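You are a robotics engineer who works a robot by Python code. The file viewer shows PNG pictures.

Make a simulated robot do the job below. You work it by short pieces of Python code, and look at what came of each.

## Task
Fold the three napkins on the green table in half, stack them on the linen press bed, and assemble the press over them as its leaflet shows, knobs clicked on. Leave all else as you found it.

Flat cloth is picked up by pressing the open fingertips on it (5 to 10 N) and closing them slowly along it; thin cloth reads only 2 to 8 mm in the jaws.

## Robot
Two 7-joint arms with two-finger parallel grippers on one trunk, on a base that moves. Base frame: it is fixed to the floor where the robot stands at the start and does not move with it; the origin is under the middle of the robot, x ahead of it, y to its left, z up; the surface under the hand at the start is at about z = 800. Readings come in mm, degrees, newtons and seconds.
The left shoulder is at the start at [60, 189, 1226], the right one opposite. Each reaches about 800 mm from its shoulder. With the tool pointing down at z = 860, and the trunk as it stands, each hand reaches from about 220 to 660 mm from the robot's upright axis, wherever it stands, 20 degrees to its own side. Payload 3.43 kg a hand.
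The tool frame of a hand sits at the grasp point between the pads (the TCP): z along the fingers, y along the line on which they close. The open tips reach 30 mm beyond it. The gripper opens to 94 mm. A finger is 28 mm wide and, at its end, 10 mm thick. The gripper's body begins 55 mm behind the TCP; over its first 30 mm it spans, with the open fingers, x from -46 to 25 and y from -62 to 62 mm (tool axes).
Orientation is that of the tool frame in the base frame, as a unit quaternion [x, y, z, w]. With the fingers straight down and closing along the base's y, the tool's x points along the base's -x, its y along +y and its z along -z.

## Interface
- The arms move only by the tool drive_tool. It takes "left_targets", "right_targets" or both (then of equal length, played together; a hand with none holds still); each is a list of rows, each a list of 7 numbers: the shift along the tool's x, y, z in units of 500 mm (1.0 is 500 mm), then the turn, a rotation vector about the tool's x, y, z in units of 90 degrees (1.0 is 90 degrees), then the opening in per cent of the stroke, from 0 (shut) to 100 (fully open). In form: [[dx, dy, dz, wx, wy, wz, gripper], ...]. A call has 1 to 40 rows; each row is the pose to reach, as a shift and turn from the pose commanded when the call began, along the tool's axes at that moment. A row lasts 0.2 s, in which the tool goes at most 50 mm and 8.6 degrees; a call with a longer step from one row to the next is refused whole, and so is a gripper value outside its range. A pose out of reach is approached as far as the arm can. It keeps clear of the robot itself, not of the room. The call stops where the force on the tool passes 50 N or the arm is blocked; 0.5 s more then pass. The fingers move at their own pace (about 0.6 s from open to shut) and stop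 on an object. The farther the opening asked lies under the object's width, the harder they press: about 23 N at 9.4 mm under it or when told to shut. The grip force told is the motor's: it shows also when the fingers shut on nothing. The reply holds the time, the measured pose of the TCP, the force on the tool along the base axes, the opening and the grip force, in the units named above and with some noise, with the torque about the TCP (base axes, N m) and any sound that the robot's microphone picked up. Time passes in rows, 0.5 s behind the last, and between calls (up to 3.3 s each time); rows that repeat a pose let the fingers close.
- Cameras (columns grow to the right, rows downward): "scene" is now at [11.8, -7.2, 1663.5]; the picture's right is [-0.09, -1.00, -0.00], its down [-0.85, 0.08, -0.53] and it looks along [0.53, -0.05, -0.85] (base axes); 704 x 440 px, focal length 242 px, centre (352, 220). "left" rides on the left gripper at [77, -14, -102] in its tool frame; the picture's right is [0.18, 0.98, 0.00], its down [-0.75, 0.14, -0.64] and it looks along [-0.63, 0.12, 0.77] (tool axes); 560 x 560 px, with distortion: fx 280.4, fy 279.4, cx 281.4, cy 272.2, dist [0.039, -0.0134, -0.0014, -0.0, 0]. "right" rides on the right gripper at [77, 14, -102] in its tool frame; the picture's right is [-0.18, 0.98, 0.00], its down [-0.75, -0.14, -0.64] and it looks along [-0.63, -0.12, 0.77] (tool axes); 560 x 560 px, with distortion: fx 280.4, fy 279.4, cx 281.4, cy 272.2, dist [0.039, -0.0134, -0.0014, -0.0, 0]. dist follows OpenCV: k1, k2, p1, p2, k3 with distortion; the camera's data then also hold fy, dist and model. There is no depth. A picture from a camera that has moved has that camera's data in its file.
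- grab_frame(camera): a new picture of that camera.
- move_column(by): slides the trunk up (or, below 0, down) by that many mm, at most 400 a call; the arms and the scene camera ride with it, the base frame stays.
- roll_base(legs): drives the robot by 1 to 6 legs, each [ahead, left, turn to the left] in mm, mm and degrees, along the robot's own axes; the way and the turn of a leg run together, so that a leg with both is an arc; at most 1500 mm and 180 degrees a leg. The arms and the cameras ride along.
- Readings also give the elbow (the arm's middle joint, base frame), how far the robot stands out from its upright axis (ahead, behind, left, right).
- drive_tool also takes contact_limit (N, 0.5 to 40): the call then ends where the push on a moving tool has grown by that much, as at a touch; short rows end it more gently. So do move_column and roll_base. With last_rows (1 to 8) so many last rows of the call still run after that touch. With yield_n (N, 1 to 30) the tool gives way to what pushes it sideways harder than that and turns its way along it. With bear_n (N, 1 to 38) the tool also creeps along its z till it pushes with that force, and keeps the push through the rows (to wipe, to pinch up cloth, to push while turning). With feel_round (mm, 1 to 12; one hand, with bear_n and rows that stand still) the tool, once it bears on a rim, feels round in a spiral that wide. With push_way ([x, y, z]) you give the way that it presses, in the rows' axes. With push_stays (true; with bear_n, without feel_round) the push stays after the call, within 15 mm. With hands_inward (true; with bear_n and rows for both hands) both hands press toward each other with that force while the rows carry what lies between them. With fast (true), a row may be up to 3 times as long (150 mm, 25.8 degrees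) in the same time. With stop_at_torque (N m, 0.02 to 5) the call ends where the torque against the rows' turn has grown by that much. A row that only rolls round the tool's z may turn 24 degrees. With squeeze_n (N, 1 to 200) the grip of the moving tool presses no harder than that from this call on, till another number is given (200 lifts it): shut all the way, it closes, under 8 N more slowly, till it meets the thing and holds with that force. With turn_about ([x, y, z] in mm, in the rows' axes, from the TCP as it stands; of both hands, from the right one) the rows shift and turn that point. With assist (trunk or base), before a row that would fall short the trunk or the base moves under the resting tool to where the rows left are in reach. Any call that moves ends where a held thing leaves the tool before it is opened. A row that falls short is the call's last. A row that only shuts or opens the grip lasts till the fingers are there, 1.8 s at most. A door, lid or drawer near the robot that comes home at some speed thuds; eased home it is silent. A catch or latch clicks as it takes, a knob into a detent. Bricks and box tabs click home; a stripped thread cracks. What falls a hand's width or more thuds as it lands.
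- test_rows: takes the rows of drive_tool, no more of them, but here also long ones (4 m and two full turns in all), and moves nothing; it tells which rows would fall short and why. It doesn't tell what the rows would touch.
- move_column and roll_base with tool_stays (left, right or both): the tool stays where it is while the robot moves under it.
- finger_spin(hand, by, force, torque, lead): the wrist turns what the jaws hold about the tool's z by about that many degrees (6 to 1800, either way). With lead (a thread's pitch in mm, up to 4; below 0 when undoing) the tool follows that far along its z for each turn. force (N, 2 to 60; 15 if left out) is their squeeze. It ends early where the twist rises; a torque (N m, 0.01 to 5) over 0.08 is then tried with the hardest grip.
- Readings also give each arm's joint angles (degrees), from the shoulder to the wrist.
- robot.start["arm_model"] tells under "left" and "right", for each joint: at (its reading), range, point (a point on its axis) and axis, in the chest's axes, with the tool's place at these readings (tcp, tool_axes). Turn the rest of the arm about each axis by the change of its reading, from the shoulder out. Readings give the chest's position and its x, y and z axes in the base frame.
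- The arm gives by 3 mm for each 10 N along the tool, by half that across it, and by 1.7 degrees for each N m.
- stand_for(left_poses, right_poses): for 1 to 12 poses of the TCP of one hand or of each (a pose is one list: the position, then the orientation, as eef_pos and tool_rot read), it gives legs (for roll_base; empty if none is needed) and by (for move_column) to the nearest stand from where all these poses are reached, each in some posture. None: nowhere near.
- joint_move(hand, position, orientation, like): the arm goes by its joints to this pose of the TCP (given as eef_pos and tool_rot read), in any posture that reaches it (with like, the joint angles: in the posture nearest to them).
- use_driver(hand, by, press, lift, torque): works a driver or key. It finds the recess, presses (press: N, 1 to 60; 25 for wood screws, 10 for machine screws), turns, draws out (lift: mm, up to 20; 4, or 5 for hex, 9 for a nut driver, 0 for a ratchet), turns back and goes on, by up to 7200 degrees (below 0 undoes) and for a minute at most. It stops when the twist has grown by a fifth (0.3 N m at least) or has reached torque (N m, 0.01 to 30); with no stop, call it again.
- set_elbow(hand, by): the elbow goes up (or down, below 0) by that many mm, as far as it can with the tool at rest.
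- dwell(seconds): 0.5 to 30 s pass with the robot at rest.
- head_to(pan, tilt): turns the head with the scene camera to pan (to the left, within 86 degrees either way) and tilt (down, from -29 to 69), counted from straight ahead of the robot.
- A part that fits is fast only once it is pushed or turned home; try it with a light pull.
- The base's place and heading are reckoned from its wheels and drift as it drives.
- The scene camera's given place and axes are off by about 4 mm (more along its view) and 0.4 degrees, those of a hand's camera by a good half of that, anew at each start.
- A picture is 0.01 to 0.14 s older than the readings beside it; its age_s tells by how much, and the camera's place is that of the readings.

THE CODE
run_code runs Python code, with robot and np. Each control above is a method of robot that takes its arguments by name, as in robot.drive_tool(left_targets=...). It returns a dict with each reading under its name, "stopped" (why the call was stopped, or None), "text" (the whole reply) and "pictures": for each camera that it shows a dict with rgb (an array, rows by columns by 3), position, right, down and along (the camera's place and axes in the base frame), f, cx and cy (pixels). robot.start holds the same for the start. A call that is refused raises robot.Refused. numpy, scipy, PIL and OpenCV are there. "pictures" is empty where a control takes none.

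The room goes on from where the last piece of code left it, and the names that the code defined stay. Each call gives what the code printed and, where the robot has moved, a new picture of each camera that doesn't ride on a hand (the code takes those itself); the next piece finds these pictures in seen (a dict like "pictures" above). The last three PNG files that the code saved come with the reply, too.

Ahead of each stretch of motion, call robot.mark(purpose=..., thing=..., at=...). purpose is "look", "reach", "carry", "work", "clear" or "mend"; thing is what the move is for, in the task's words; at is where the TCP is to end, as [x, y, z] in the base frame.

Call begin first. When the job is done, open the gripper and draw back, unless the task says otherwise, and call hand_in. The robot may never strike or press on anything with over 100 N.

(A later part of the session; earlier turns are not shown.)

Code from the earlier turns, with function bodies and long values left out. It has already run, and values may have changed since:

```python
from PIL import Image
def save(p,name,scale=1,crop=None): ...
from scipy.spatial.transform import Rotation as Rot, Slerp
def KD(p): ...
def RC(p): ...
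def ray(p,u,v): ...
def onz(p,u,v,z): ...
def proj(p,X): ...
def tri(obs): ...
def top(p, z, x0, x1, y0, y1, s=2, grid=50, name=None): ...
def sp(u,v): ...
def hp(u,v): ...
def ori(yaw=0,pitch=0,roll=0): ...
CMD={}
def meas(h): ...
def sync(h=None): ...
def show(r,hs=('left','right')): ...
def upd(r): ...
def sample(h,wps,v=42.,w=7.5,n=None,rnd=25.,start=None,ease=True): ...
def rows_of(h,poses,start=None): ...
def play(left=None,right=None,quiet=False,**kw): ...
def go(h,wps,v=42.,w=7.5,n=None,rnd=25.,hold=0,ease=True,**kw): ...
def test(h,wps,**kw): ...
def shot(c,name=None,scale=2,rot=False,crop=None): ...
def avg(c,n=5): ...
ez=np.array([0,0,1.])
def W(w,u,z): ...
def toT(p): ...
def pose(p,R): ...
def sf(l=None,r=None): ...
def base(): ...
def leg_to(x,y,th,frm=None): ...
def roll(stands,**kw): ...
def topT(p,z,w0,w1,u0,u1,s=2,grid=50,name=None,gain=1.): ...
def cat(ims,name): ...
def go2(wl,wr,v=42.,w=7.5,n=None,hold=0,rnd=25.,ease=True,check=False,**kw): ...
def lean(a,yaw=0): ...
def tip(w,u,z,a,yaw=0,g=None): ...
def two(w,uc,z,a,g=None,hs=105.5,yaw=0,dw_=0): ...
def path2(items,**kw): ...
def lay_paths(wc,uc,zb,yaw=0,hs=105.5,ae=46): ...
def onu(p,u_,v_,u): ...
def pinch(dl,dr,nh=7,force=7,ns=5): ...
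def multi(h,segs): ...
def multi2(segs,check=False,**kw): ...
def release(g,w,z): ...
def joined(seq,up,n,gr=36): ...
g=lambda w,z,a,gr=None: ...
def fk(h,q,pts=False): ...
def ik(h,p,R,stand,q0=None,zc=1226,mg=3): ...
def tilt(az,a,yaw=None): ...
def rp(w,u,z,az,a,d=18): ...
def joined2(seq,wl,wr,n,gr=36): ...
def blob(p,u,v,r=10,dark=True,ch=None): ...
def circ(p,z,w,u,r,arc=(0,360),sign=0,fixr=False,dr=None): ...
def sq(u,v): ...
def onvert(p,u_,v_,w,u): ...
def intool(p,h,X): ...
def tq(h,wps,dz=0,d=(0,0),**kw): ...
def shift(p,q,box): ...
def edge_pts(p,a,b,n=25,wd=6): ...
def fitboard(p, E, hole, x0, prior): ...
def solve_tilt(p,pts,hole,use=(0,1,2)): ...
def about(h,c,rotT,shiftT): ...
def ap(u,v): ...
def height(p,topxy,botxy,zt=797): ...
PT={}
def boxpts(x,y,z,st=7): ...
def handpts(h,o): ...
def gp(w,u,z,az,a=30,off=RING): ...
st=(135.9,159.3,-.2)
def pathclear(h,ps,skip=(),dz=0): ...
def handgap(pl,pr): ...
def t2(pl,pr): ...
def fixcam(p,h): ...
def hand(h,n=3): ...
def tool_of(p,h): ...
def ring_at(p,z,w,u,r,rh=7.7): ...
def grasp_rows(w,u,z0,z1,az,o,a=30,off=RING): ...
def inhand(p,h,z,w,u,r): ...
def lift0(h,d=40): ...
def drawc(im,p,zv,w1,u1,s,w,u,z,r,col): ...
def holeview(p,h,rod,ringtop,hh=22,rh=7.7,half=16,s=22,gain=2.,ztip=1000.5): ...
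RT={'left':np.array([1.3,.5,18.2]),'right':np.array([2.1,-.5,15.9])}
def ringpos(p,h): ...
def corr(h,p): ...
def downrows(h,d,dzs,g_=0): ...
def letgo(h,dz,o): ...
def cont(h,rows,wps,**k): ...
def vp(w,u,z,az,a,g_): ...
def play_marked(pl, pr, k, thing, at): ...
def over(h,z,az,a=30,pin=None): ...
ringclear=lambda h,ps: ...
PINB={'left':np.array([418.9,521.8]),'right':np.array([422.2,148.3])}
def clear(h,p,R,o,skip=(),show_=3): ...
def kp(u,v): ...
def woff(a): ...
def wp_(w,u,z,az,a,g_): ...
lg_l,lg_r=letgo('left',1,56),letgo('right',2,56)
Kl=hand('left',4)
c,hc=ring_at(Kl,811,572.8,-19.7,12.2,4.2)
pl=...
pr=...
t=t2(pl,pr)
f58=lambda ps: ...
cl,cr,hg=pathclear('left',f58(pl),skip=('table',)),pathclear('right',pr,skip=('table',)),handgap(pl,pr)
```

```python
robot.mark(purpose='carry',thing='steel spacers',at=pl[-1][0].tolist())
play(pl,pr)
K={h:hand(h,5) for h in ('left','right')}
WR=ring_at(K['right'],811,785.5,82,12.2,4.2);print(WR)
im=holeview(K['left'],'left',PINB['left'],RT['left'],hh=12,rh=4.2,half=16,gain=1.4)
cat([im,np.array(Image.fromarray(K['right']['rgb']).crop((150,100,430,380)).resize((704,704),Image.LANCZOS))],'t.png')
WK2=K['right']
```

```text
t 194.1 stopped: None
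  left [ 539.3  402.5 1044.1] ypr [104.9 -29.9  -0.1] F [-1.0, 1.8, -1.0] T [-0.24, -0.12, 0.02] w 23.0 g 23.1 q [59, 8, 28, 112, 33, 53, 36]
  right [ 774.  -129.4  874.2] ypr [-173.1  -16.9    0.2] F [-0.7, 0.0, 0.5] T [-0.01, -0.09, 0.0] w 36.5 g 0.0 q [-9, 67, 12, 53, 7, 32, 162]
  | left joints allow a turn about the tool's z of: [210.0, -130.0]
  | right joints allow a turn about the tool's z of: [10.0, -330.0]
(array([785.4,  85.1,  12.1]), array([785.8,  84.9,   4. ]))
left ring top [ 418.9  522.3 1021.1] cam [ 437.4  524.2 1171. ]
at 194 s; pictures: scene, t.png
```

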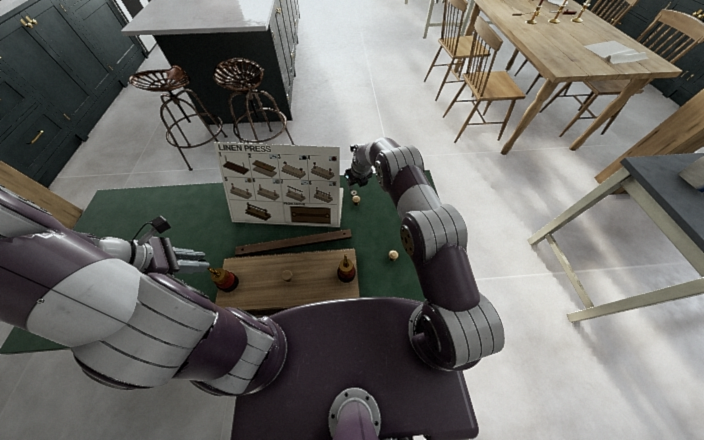

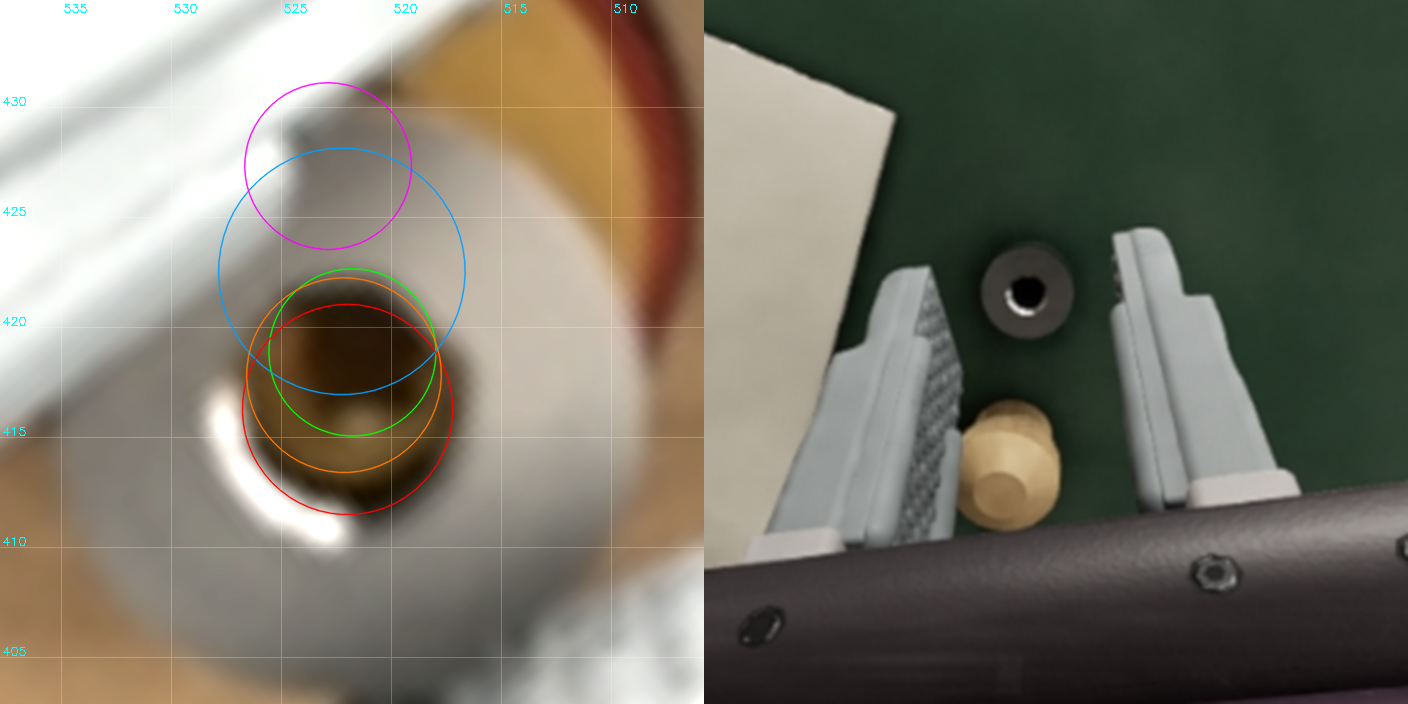

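```python
robot.mark(purpose='carry',thing='steel spacers',at=(CMD['left'][0]-51*ez).tolist())
r=play(left=downrows('left',W(.2,-.3,0),(2,6,10,14,19,24,29,34,39,44,48,51,54)),contact_limit=4)
Kl=hand('left',3);print(ringpos(Kl,'left'));save(Kl,'l.png',5,(200,160,380,300))
for h,w_,u_,az in [('left',421,437,90),('right',421,227,270),('left',421,517,90),('left',421,517,130),('right',421,147,90),('right',421,147,180)]:
    for z in (1044,1055):
        q,e=ik(h,W(w_,u_,z),tilt(az,0),st,zc=1156,mg=1);print(h,u_,z,q.round().astype(int).tolist(),round(e,1))
```

```text
t 197.1 stopped: stopped in row 12 (left hand): the force on the tool changed by as much as was asked; the commanded pose now lies on the row's line, as far along as the tool got
  left [539.6 402.  999.1] ypr [104.9 -29.9  -0.1] F [-0.7, 1.9, -0.1] T [-0.25, -0.11, 0.02] w 23.0 g 22.7 q [59, 13, 33, 110, 37, 46, 30]
  | left joints allow a turn about the tool's z of: [210.0, -140.0]
  | stopped in row 12 (left hand): the force on the tool changed by as much as was asked; the commanded pose now lies on the row's line, as far along as the tool got
[419.3 521.8 976.3]
left 437 1044 [21, -8, 27, 127, 0, 34, -111] 0.0
left 437 1055 [21, -9, 26, 126, 0, 37, -111] 0.0
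right 227 1044 [-49, 7, 27, 104, 0, 42, -42] 0.0
right 227 1055 [-49, 6, 27, 104, 0, 44, -42] 0.0
left 517 1044 [37, -3, 28, 118, 0, 37, -126] 0.0
left 517 1055 [37, -4, 27, 117, 0, 39, -126] 0.0
left 517 1044 [37, -3, 28, 118, 0, 37, -86] 0.0
left 517 1055 [37, -4, 27, 117, 0, 39, -86] 0.0
right 147 1044 [-38, -2, 28, 117, 0, 37, 128] 0.0
right 147 1055 [-38, -3, 27, 116, 0, 40, 128] 0.0
right 147 1044 [-38, -2, 28, 117, 0, 37, 38] 0.0
right 147 1055 [-38, -3, 27, 116, 0, 40, 38] 0.0
at 197 s; pictures: scene, l.png
```

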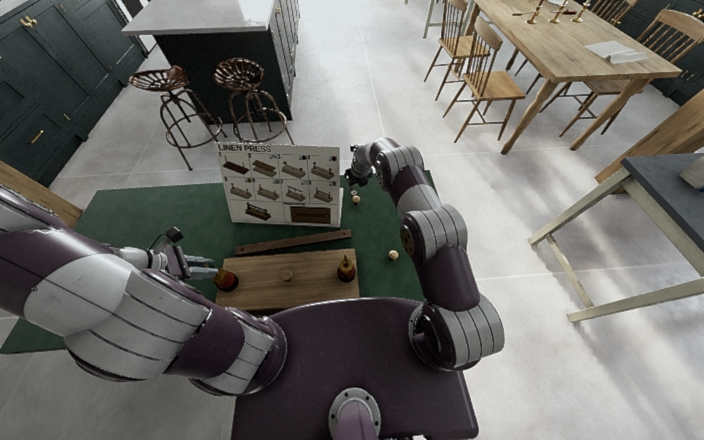

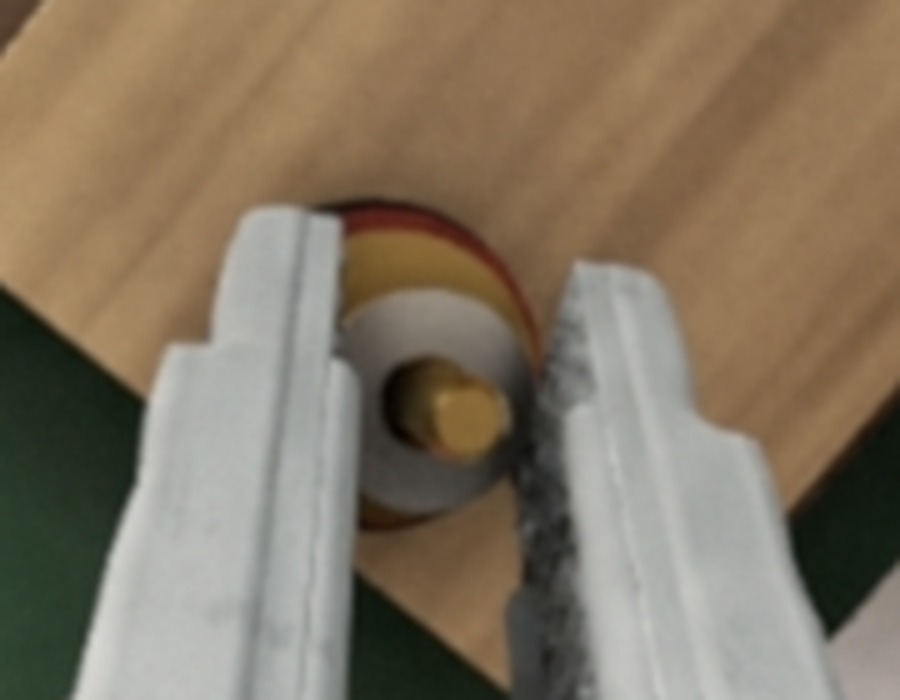

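```python
pl=letgo('left',0,44)[1:]
pr=grasp_rows(785.4,85.1,845,805.5,22,39,17,woff(17))
print(clear('right',*pr[-1][:2],36.5,skip=('wh2',)),t2(pl,pr))
robot.mark(purpose='reach',thing='steel spacers',at=pr[-1][0].tolist())
play(pl,pr)
K={h:hand(h,4) for h in ('left','right')}
c,hc=ring_at(K['right'],811,785.4,85.1,12.2,4.2);RT['right']=intool(K['right'],'right',W(c[0],c[1],811));print(c,hc,RT['right'])
cat([np.array(Image.fromarray(K[h]['rgb']).crop((170,110,400,340)).resize((690,690),Image.LANCZOS)) for h in K],'t.png')
WK3=K['right']
```

```text
[(2.5, 'table'), (13.8, 'knob2'), (16.6, 'leaffoot')] every row is in reach
t 198.8 stopped: None
  left [ 534.8  418.4 1029.5] ypr [105.  -30.    0.1] F [-0.9, 1.7, -0.8] T [-0.25, -0.11, 0.02] w 41.0 g 0.1 q [62, 11, 29, 110, 33, 52, 33]
  right [ 775.2 -126.5  834.4] ypr [-173.1  -16.8    0.2] F [-0.7, 0.0, 0.7] T [-0.01, -0.08, 0.0] w 23.0 g 23.1 q [-10, 74, 11, 49, 7, 30, 162]
  | left joints allow a turn about the tool's z of: [200.0, -140.0]
  | right joints allow a turn about the tool's z of: [10.0, -330.0]
[785.2  83.8  12. ] [785.7  83.9   4.4] [-3.1 -0.2 23.3]
at 199 s; pictures: scene, t.png
```

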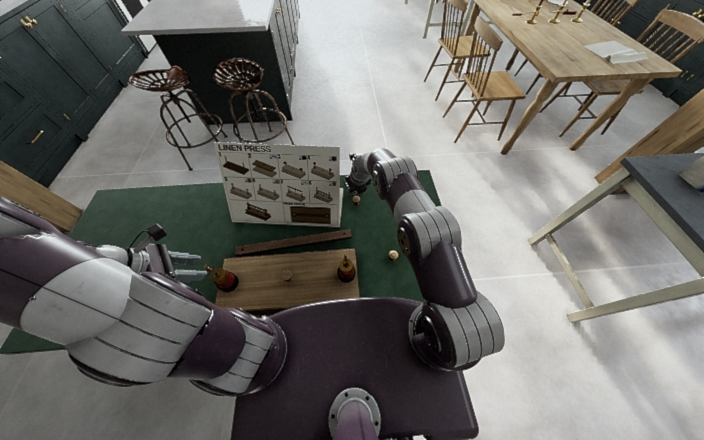

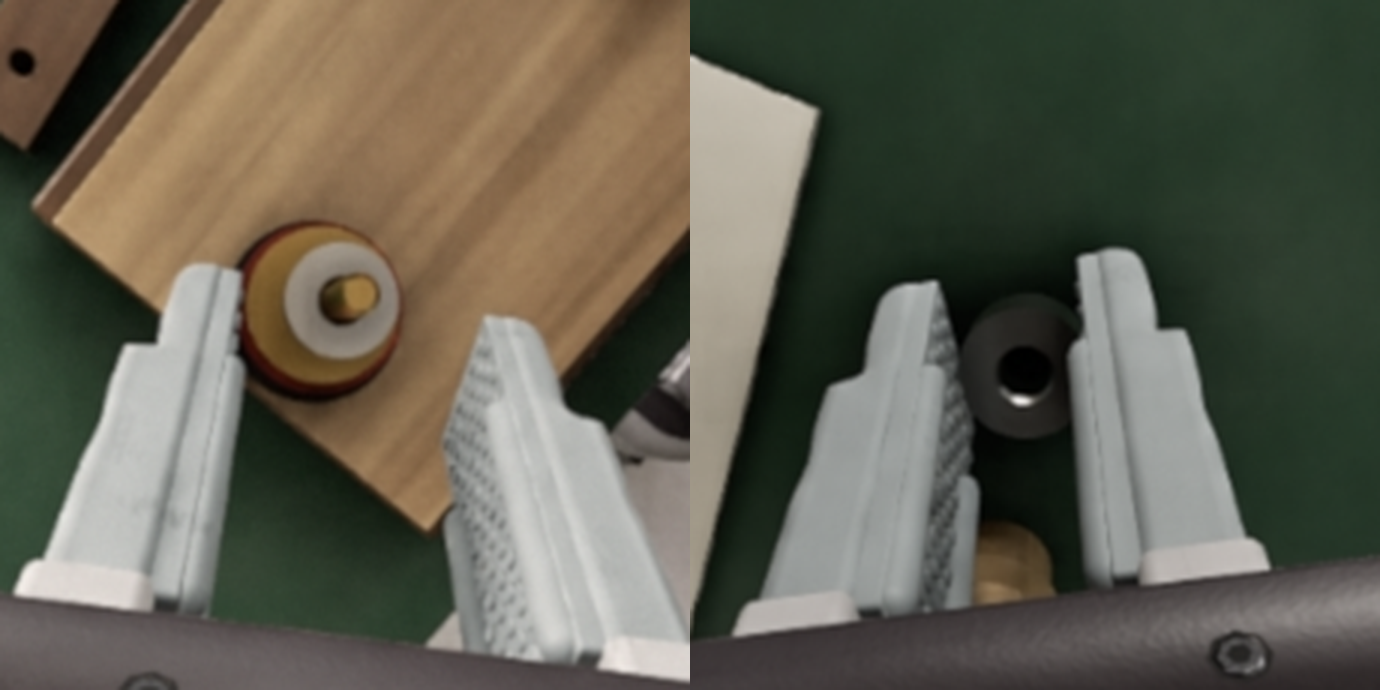

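```python
PT.pop('wh2');PT['whL']=[421,517,12,976]
Kl=K['left'];b=blob(Kl,170+22/3,110+62/3,7)
print('bar left hole',[toT(onz(Kl,*b,z)) for z in (812,815,818)],circ(Kl,815,*toT(onz(Kl,*b,815))[:2],4.5,sign=1))
BL=toT(onz(Kl,*b,815))
bd=np.array([np.sin(np.radians(5.1)),-np.cos(np.radians(5.1))])   # along the bar, left to right
gL=BL[:2]+bd*78
def up_(w,u,ztip,az,g_,a=0): R=tilt(az,a);return W(w,u,ztip)-30*R.apply([0,0,1.]),R,g_
pl=sample('left',[up_(425,545,1030,292,42,26),up_(480,520,1030,250,42,12),up_(545,455,960,160,42),up_(*gL,900,105,42),up_(*gL,868,95.1,42)],v=40,w=8.4,rnd=20)
pr=sample('right',[lift0('right',30),wp_(780,70,885,24,17,0),wp_(640,30,940,66,17,0),wp_(480,90,1015,104,17,0),over('right',1021,120,17,pin=PINB['right']-[.3,-.3])],v=36,w=7,rnd=20)
t=t2(pl,pr);print(len(pl),len(pr),t)
cl,cr,hg=pathclear('left',pl,skip=('table',)),pathclear('right',f58(pr),skip=('table',)),handgap(pl,pr);print(cl,cr,hg,[toT(p+R.apply(RT['right'])) for p,R,_ in pr[-4:]])
if 'every row' in t and cl[0][0]>10 and cr[0][0]>8 and hg>50:
    robot.mark(purpose='carry',thing='steel spacers',at=pr[-1][0].tolist())
    play(pl,pr)
    K={h:hand(h,5) for h in ('left','right')}
    im=holeview(K['right'],'right',PINB['right'],RT['right'],hh=12,rh=4.2,half=16,gain=2.5)
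    cat([im,np.array(Image.fromarray(K['left']['rgb']).resize((704,704),Image.LANCZOS))],'t.png')
```

```text
bar left hole [array([555. , 516.1, 812. ]), array([553.9, 516.3, 815. ]), array([552.8, 516.5, 818. ])] [553.9 516.3   3.9]
26 18 left hand would fall short: row 23, 24, 25, 26 (row 23: joint 7 at its end (1 is at the shoulder); short by 2.0 mm and 52.0 degrees; another posture of the arm reaches the last pose; with assist the robot looks for a place from which the rows are in reach)
[(22.8, 'board', 25), (23.0, 'rodL', 0), (38.0, 'whL', 0), (40.6, 'bed', 25)] [(13.4, 'rodR', 17), (17.9, 'knob2', 0), (21.5, 'knob2t', 0), (22.5, 'leaflet', 1)] 205 [array([ 482.2,   90.7, 1017.5]), array([ 457.6,  112.2, 1020.4]), array([ 433.8,  136.5, 1020.8]), array([ 421.9,  148.6, 1021. ])]
at 199 s; pictures: scene
```

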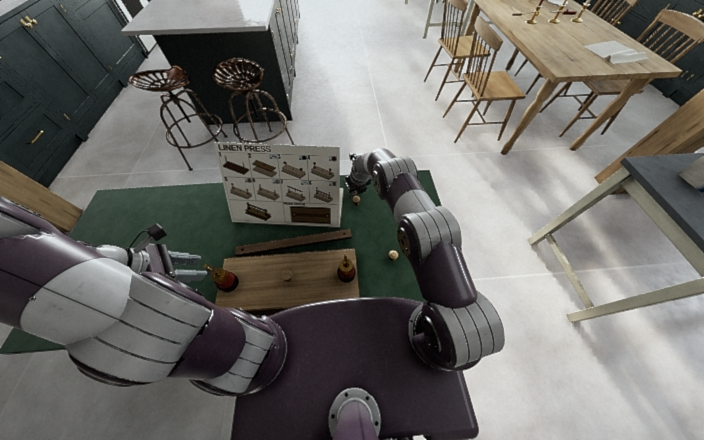

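```python
cands=[[up_(430,545,1030,290,42,20),up_(480,520,1030,255,42,0),up_(545,455,975,160,42),up_(*gL,910,105,42),up_(*gL,868,95.1,42)],
       [up_(430,545,1030,290,42,20),up_(490,510,1030,250,42,0),up_(555,445,1000,130,42),up_(*gL,960,95.1,42),up_(*gL,868,95.1,42)],
       [up_(430,545,1030,290,42,20),up_(500,500,1030,230,42,8),up_(555,445,980,140,42,6),up_(*gL,930,95.1,42),up_(*gL,868,95.1,42)]]
for c_ in cands:
    pl=sample('left',c_,v=40,w=8.4,rnd=20);t=t2(pl,pr);print(len(pl),t[:170])
    if 'every row' in t: break
cl=pathclear('left',pl,skip=('table',));print(cl)
if 'every row' in t and cl[0][0]>10:
    robot.mark(purpose='carry',thing='steel spacers',at=pr[-1][0].tolist())
    play(pl,pr)
    K={h:hand(h,5) for h in ('left','right')}
    im=holeview(K['right'],'right',PINB['right'],RT['right'],hh=12,rh=4.2,half=16,gain=2.5)
    cat([im,np.array(Image.fromarray(K['left']['rgb']).resize((704,704),Image.LANCZOS))],'t.png')
```

```text
27 left hand would fall short: row 24, 25, 26, 27 (row 24: joint 7 at its end (1 is at the shoulder); short by 1.0 mm and 56.0 degrees; another posture of the arm reaches th
29 left hand would fall short: row 24, 25, 26, 27, 28, 29 (row 24: joint 7 at its end (1 is at the shoulder); short by 1.0 mm and 69.0 degrees; another posture of the arm re
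28 left hand would fall short: row 23, 24, 25, 26, 27, 28 (row 23: joint 7 at its end (1 is at the shoulder); short by 1.0 mm and 70.0 degrees; another posture of the arm re
[(19.8, 'rodL', 0), (22.8, 'board', 27), (33.9, 'whL', 0), (40.6, 'bed', 27)]
at 199 s; pictures: scene
```

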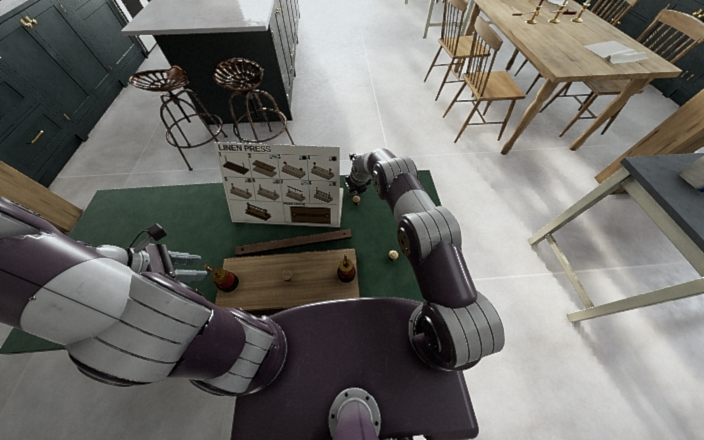

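```python
def rows_of(h,poses,start=None):
    p0,r0=start if start else CMD[h];out=[];prev=np.zeros(3)
    for p,R,g_ in poses:
        v=(r0.inv()*R).as_rotvec(degrees=True);n=np.linalg.norm(v)
        if n>1:
            v2=v*(n-360)/n
            if np.linalg.norm(v2-prev)<np.linalg.norm(v-prev): v=v2
        prev=v;out.append(list(map(float,np.r_[r0.inv().apply(p-p0)/500,v/90,np.clip(g_,0,100)])))
    return out
pl=sample('left',cands[0],v=40,w=8.0,rnd=20);t=t2(pl,pr);print(len(pl),t[:170])
rw=np.array(rows_of('left',pl));print(np.linalg.norm(np.diff(rw[:,3:6],axis=0),axis=1).max()*90)
cl=pathclear('left',pl,skip=('table',));print(cl)
if 'every row' in t and cl[0][0]>10:
    robot.mark(purpose='carry',thing='steel spacers',at=pr[-1][0].tolist())
    play(pl,pr)
    K={h:hand(h,5) for h in ('left','right')}
    im=holeview(K['right'],'right',PINB['right'],RT['right'],hh=12,rh=4.2,half=16,gain=2.5)
    cat([im,np.array(Image.fromarray(K['left']['rgb']).resize((704,704),Image.LANCZOS))],'t.png')
```

```text
28 every row is in reach
8.46032558388651
[(19.8, 'rodL', 0), (22.8, 'board', 27), (33.7, 'whL', 0), (40.6, 'bed', 27)]
t 205.0 stopped: None
  left [655.9 274.  898.3] ypr [-100.2    0.4   -0.3] F [-0.2, 0.3, 0.4] T [-0.04, -0.01, 0.0] w 41.0 g 0.0 q [14, 31, 34, 94, 1, 22, -100]
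  right [ 446.2   27.  1044.8] ypr [-75.3 -16.9   0. ] F [-0.7, -0.5, -0.1] T [0.04, -0.11, -0.03] w 23.0 g 23.4 q [-26, -4, 34, 115, 28, 39, 63]
  | left joints allow a turn about the tool's z of: [70.0, -270.0]
  | right joints allow a turn about the tool's z of: [110.0, -240.0]
right ring top [ 422.2  147.3 1021.3] cam [ 415.7  187.8 1165.2]
at 205 s; pictures: scene, t.png
```

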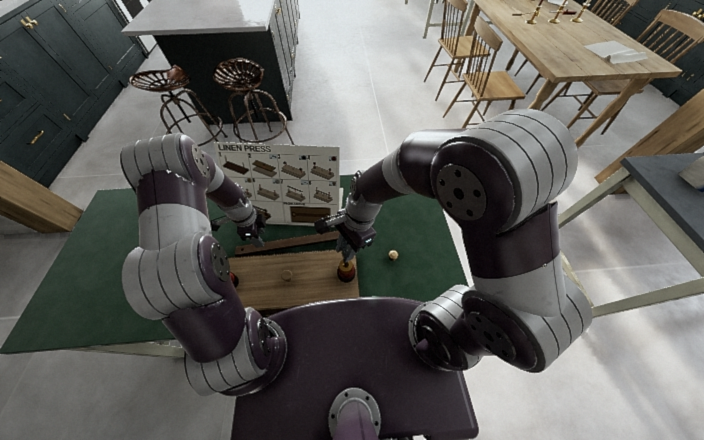

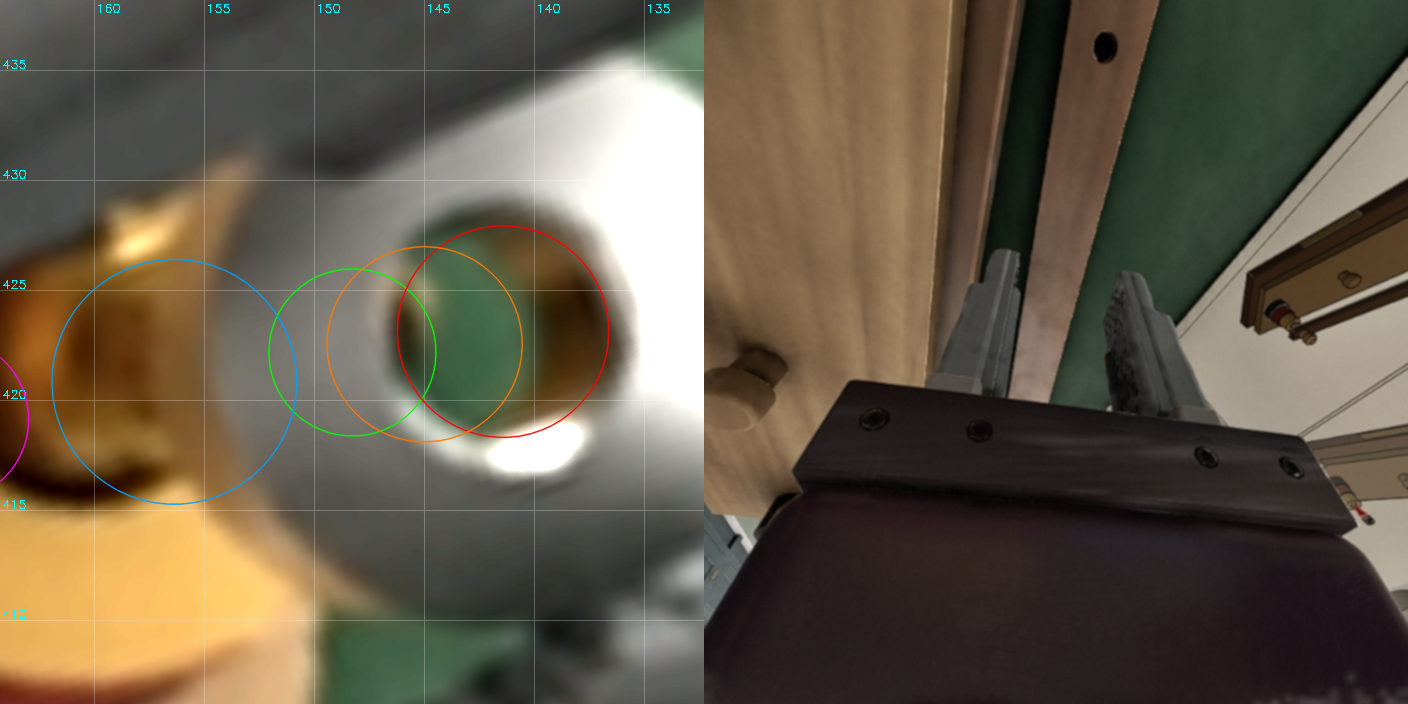

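```python
robot.mark(purpose='carry',thing='steel spacers',at=(CMD['right'][0]-47*ez).tolist())
r=play(right=downrows('right',W(0,1.2,0),(2,6,10,14,19,24,29,34,39,44,48,51,54)),contact_limit=4)
K={h:hand(h,5) for h in ('left','right')};print(ringpos(K['right'],'right'));save(K['right'],'r.png',5,(200,130,380,270))
Kl=K['left'];b=blob(Kl,(1105-704)*560/704,47*560/704,16)
print('bar left hole',[circ(Kl,z,*toT(onz(Kl,*b,z))[:2],4.3,sign=1) for z in (812,815,818)])
topT(Kl,815,500,600,410,540,7,grid=10,name='t.png');
```

```text
t 208.0 stopped: stopped in row 12 (right hand): the force on the tool changed by as much as was asked; the commanded pose now lies on the row's line, as far along as the tool got
  right [447.1  28.2 999.7] ypr [-75.2 -16.9   0.1] F [0.2, 0.3, -0.1] T [0.0, -0.06, 0.0] w 23.0 g 23.0 q [-26, 1, 40, 113, 34, 32, 56]
  | right joints allow a turn about the tool's z of: [120.0, -230.0]
  | stopped in row 12 (right hand): the force on the tool changed by as much as was asked; the commanded pose now lies on the row's line, as far along as the tool got
[422.6 148.8 976.3]
bar left hole [array([554.4, 517.2,   4.6]), array([554.1, 517.2,   4.5]), array([553.8, 517.2,   4.4])]
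at 208 s; pictures: scene, r.png, t.png
```

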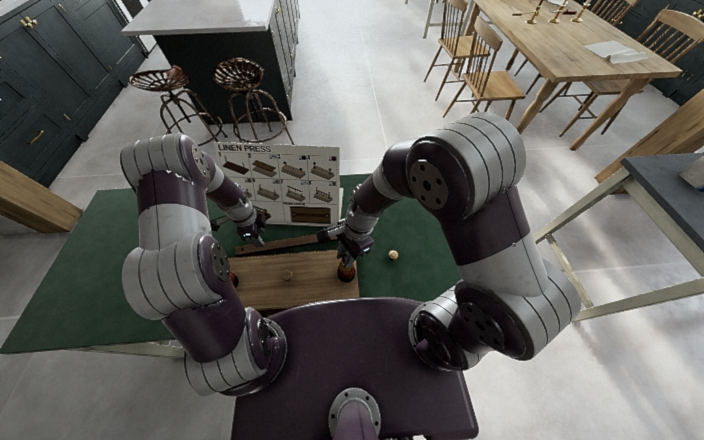

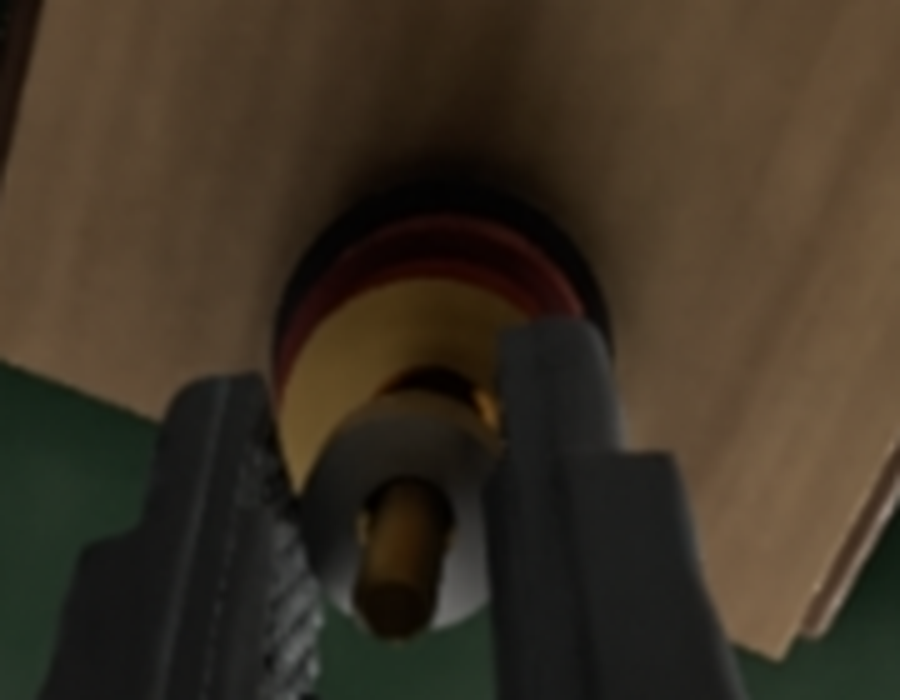

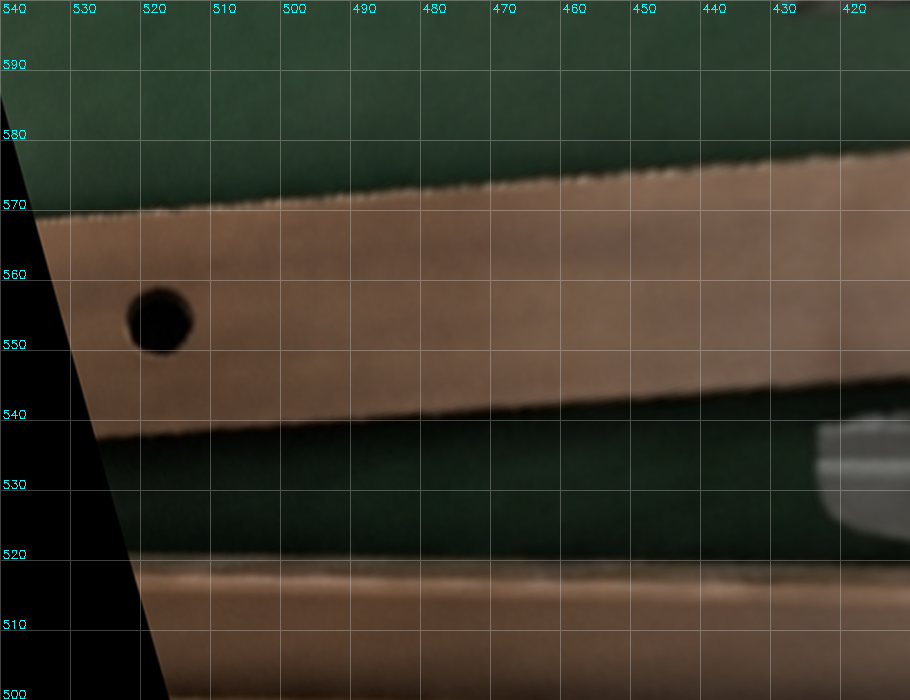

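```python
PT['whR']=[421,146.5,12,976]
bd=np.array([np.sin(np.radians(4.6)),-np.cos(np.radians(4.6))])
gL=np.array([554.1,517.2])+bd*77;gR=np.array([589,145.])-bd*77
lg=letgo('right',0,44)[1:]
pr=cont('right',lg,[up_(440,132,1022,128,43,13),up_(510,170,1015,185,42,0),up_(570,215,940,255,42),up_(*gR,895,274.6,42),up_(*gR,868,274.6,42)],v=40,w=8.2,rnd=18)
pl=[CMD['left']+(42,)]
t=t2(pl,pr);cr=pathclear('right',pr[2:],skip=('table',));hg=handgap(pl,pr);print(len(pr),t,cr,hg)
if 'every row' in t and cr[0][0]>8 and hg>40:
    robot.mark(purpose='clear',thing='steel spacers',at=lg[-1][0].tolist())
    play_marked(None,pr,1,'bar',pr[-1][0])
    Kr=hand('right',4)
    save(Kr,'r.png',1.5);topT(Kr,815,540,640,120,250,7,grid=10,name='t.png',gain=1.4)
```

```text
24 every row is in reach [(15.6, 'rodR', 0), (27.9, 'whR', 0), (43.0, 'board', 21), (44.5, 'leaflet', 21)] 111
t 213.5 stopped: None
  right [619.8  60.3 896.9] ypr [79.6 -0.2  0.3] F [-0.5, 0.2, 1.4] T [-0.04, -0.07, 0.02] w 41.0 g 0.0 q [-33, 43, 28, 72, 0, 37, -61]
  | right joints allow a turn about the tool's z of: [230.0, -110.0]
at 214 s; pictures: scene, r.png, t.png
```

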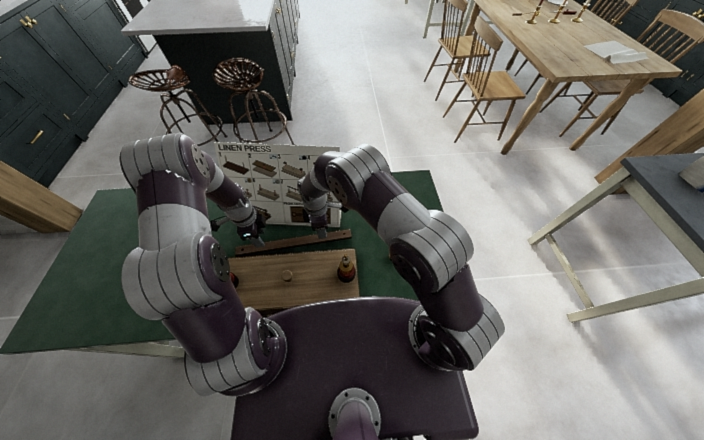

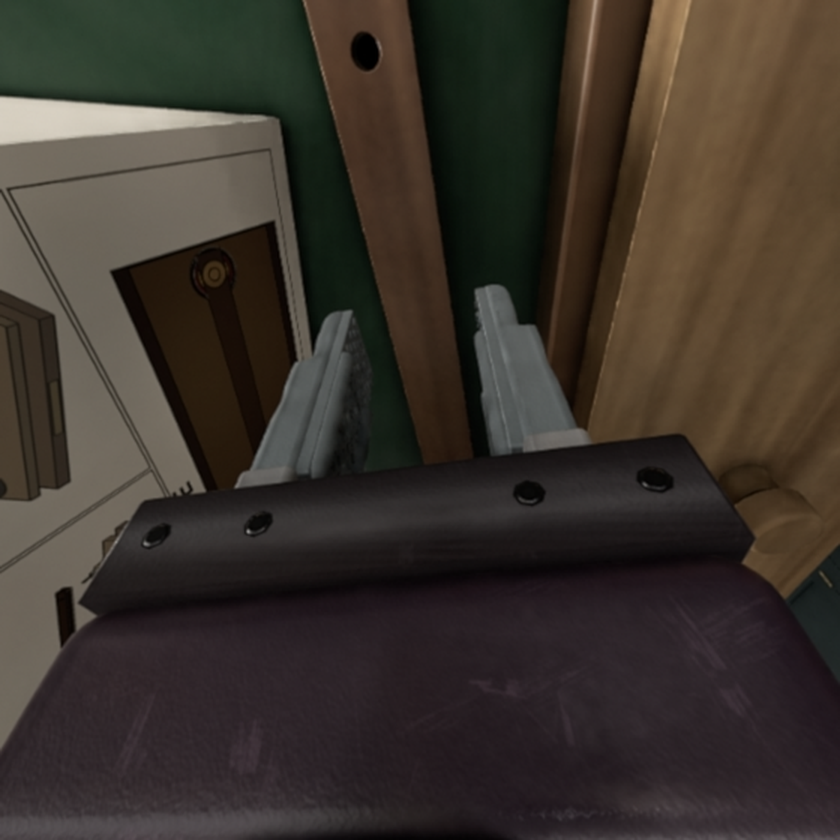

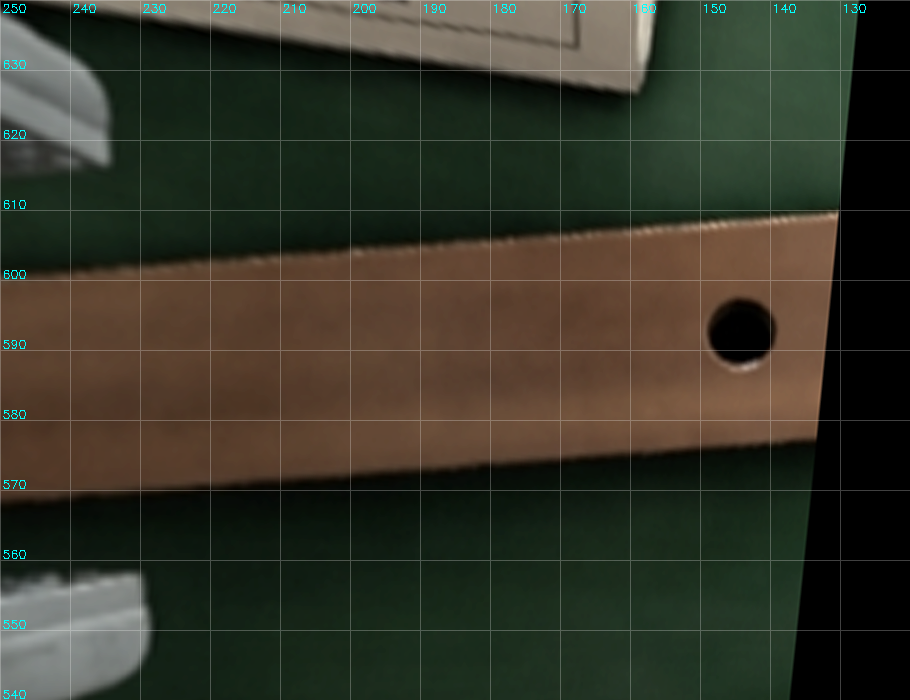

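```python
gL=np.array([554.1,517.2])+bd*76;gR=np.array([592.5,144.2])-bd*76
zs=(860,842,822,809,805)
pl=[up_(*gL,z,94.5,42) for z in zs];pr=[up_(*gR,z,274.5,42) for z in zs]
print(clear('left',*pl[-1][:2],40,skip=('bar',)),clear('right',*pr[-1][:2],40,skip=('bar',)),t2(pl,pr))
robot.mark(purpose='reach',thing='bar',at=pr[-1][0].tolist())
r=play(pl,pr)
if not r['stopped'] and abs(r['left_ft_force'][2])<4 and abs(r['right_ft_force'][2])<4:
    r=play([pl[-1][:2]+(0,)]*2,[pr[-1][:2]+(0,)]*2)
K={h:hand(h,4) for h in ('left','right')}
cat([K['left']['rgb'],K['right']['rgb']],'t.png')
BH={}
for h,a_ in (('left',(554.1,517.2)),('right',(592.5,144.2))):
    print(h,[circ(K[h],z,*a_,4.5,sign=1) for z in (813,815,817)]);c=circ(K[h],815,*a_,4.5,sign=1);BH[h]=c[:2];RT[h]=intool(K[h],h,W(c[0],c[1],815));print(RT[h])
```

```text
[(-0.8, 'bed'), (6.5, 'table'), (13.2, 'board')] [(6.5, 'table'), (15.2, 'leaflet'), (17.6, 'leaffoot')] every row is in reach
t 215.0 stopped: None
  left [655.9 277.2 835.3] ypr [-100.5    0.4   -0.3] F [-0.3, 0.1, 0.2] T [-0.02, -0.05, 0.0] w 41.0 g 0.3 q [15, 40, 36, 88, 1, 16, -101]
  right [623.   58.1 833.8] ypr [79.5 -0.3  0.2] F [-0.3, 0.2, 0.6] T [-0.04, -0.07, 0.01] w 41.0 g 0.0 q [-33, 53, 29, 66, 0, 32, -62]
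  | left joints allow a turn about the tool's z of: [70.0, -270.0]
  | right joints allow a turn about the tool's z of: [230.0, -110.0]
t 215.7 stopped: None
  left [655.9 277.2 835.3] ypr [-100.5    0.4   -0.3] F [0.7, 0.9, 1.4] T [0.18, 0.02, 0.09] w 31.4 g 23.1 q [15, 40, 36, 88, 1, 16, -101]
  right [622.7  58.1 833.8] ypr [79.1 -0.3  0.2] F [-0.7, 0.1, 1.1] T [-0.31, -0.17, 0.0] w 31.4 g 22.8 q [-33, 53, 29, 66, 0, 32, -61]
  | left joints allow a turn about the tool's z of: [70.0, -270.0]
  | right joints allow a turn about the tool's z of: [230.0, -110.0]
left [array([553.4, 517.4,   4.8]), array([553.1, 517.4,   4.7]), array([552.9, 517.4,   4.6])]
[76.7  0.6 20.6]
right [array([591.9, 144.2,   4.8]), array([591.7, 144.2,   4.7]), array([591.4, 144.2,   4.6])]
[76.6 -0.3 19.4]
at 216 s; pictures: scene, t.png
```

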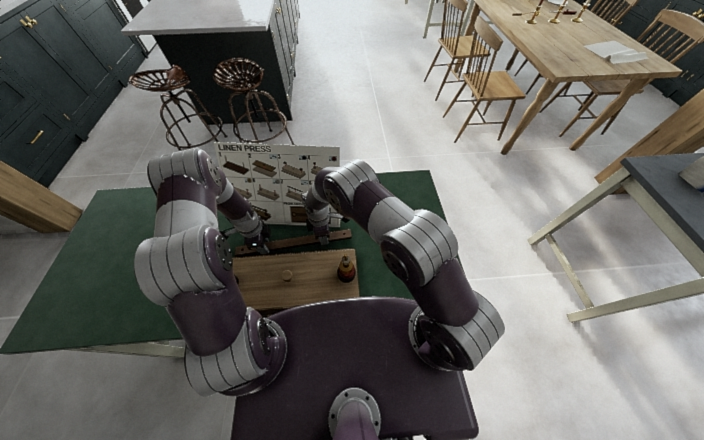

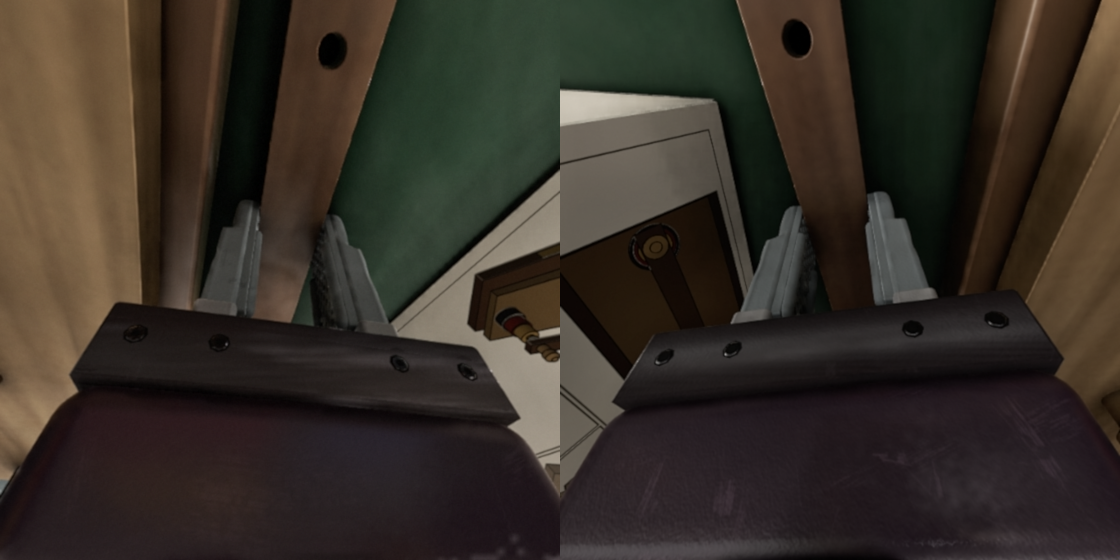

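```python
PINV={'left':np.array([418.8,522.1]),'right':np.array([422.4,148.5])}
def barpose(h,f,ztop):
    p0,R0_=BAR0[h];R=Rot.from_euler('z',-4.8*f,degrees=True)*R0_
    hole0=p0+R0_.apply(RT[h]);off=hole0-W(*BH[h],815)       # commanded minus told
    xy=BH[h]*(1-f)+PINV[h]*f
    return W(*xy,ztop)+off*(1-f)-R.apply(RT[h]),R,0
BAR0=dict(CMD)
fz=[(0,822),(0,845),(0,875),(.06,908),(.2,942),(.36,975),(.52,1003),(.68,1022),(.84,1027),(.95,1027),(1,1026)]
pl=[barpose('left',*q) for q in fz];pr=[barpose('right',*q) for q in fz]
t=t2(pl,pr);f58=lambda ps:[(a,b,34) for a,b,c in ps]
print(t,pathclear('left',f58(pl),skip=('table','bar')),pathclear('right',f58(pr),skip=('table','bar')))
if 'every row' in t:
    robot.mark(purpose='carry',thing='bar',at=pr[-1][0].tolist())
    play(pl,pr)
    K={h:hand(h,5) for h in ('left','right')}
    cat([holeview(K[h],h,PINV[h],RT[h],hh=16,rh=4.5,half=16,gain=1.8) for h in K],'t.png')
    cat([K['left']['rgb'],K['right']['rgb']],'s.png')
```

```text
every row is in reach [(5.1, 'bed', 0), (17.2, 'board', 0), (60.9, 'rodL', 8), (65.7, 'whL', 7)] [(21.6, 'leaflet', 0), (23.2, 'leaffoot', 0), (28.7, 'bed', 0), (39.6, 'board', 0)]
t 218.4 stopped: None
  left [ 518.4  317.6 1047.7] ypr [-105.6    0.5   -0.1] F [-2.3, -4.8, -0.4] T [-0.26, -0.04, -0.13] w 31.4 g 23.0 q [24, -7, 27, 128, 1, 32, -115]
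  right [ 466.7  107.  1045.9] ypr [74.2  0.2  0. ] F [2.1, 4.3, -0.2] T [0.19, 0.02, -0.04] w 31.4 g 22.8 q [-49, 4, 34, 101, 0, 41, -41]
  | left joints allow a turn about the tool's z of: [50.0, -280.0]
  | right joints allow a turn about the tool's z of: [210.0, -130.0]
left ring top [ 416.7  520.3 1027.2] cam [ 399.2  523.  1148.1]
right ring top [ 421.6  149.9 1026.1] cam [ 406.3  150.8 1148.5]
at 218 s; pictures: scene, t.png, s.png
```

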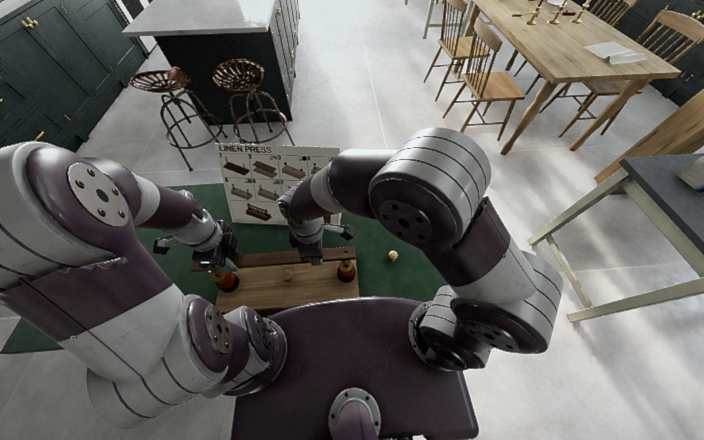

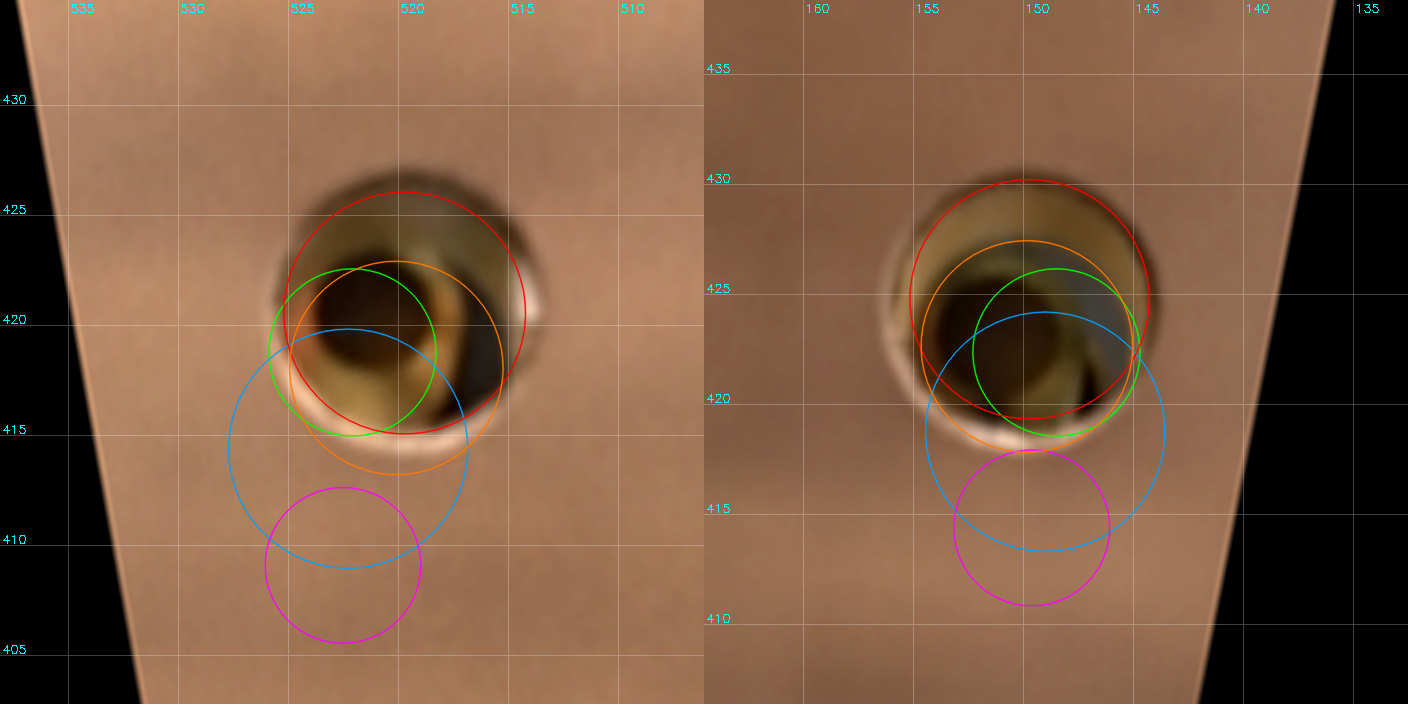

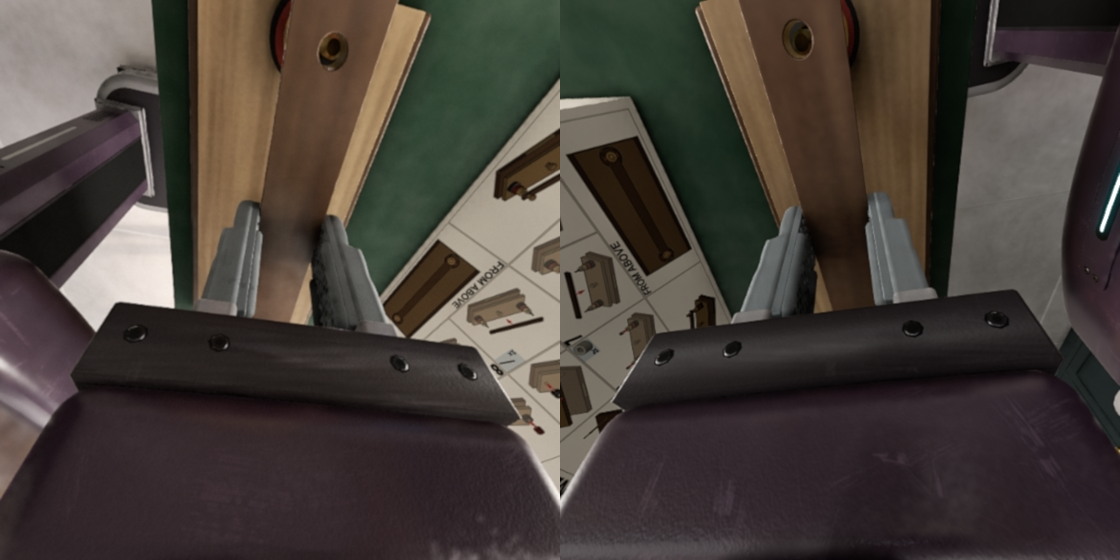

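```python
PINV={'left':np.array([420.6,521.0]),'right':np.array([423.0,151.1])}
ps={}
for h,sh,dz in (('left',(3.9,.1,0),-.8),('right',(1.4,1.6,0),0)):
    p,R=about(h,W(*ringpos(K[h],h)),(0,0,-.39),sh)
    ps[h]=[(p+(dz-d)*ez,R,0) for d in (0,3,7,11,15,20,25,30,34,37,40)]
r=play(ps['left'],ps['right'],contact_limit=6)
K={h:hand(h,4) for h in ('left','right')}
for h in K: print(ringpos(K[h],h))
cat([np.array(Image.fromarray(K[h]['rgb']).crop(b).resize((700,700),Image.LANCZOS)) for h,b in (('left',(265,0,405,140)),('right',(170,0,310,140)))],'t.png')
```

```text
t 219.9 stopped: stopped in row 5 (left hand): the force on the tool changed by as much as was asked; the commanded pose now lies on the row's line, as far along as the tool got
  left [ 522.3  318.3 1038.6] ypr [-106.     0.5   -0.4] F [-2.0, -2.4, -0.4] T [-0.27, 0.04, -0.03] w 31.4 g 22.8 q [24, -5, 28, 127, 1, 30, -115]
  right [ 468.8  107.8 1037.1] ypr [73.7  0.3  0. ] F [0.5, 2.6, -0.6] T [0.23, -0.13, 0.05] w 31.4 g 22.8 q [-49, 5, 35, 100, 0, 39, -41]
  | left joints allow a turn about the tool's z of: [50.0, -280.0]
  | right joints allow a turn about the tool's z of: [210.0, -130.0]
  | stopped in row 5 (left hand): the force on the tool changed by as much as was asked; the commanded pose now lies on the row's line, as far along as the tool got
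[ 420.9  521.9 1018.4]
[ 423.   151.4 1017.3]
at 220 s; pictures: scene, t.png
```

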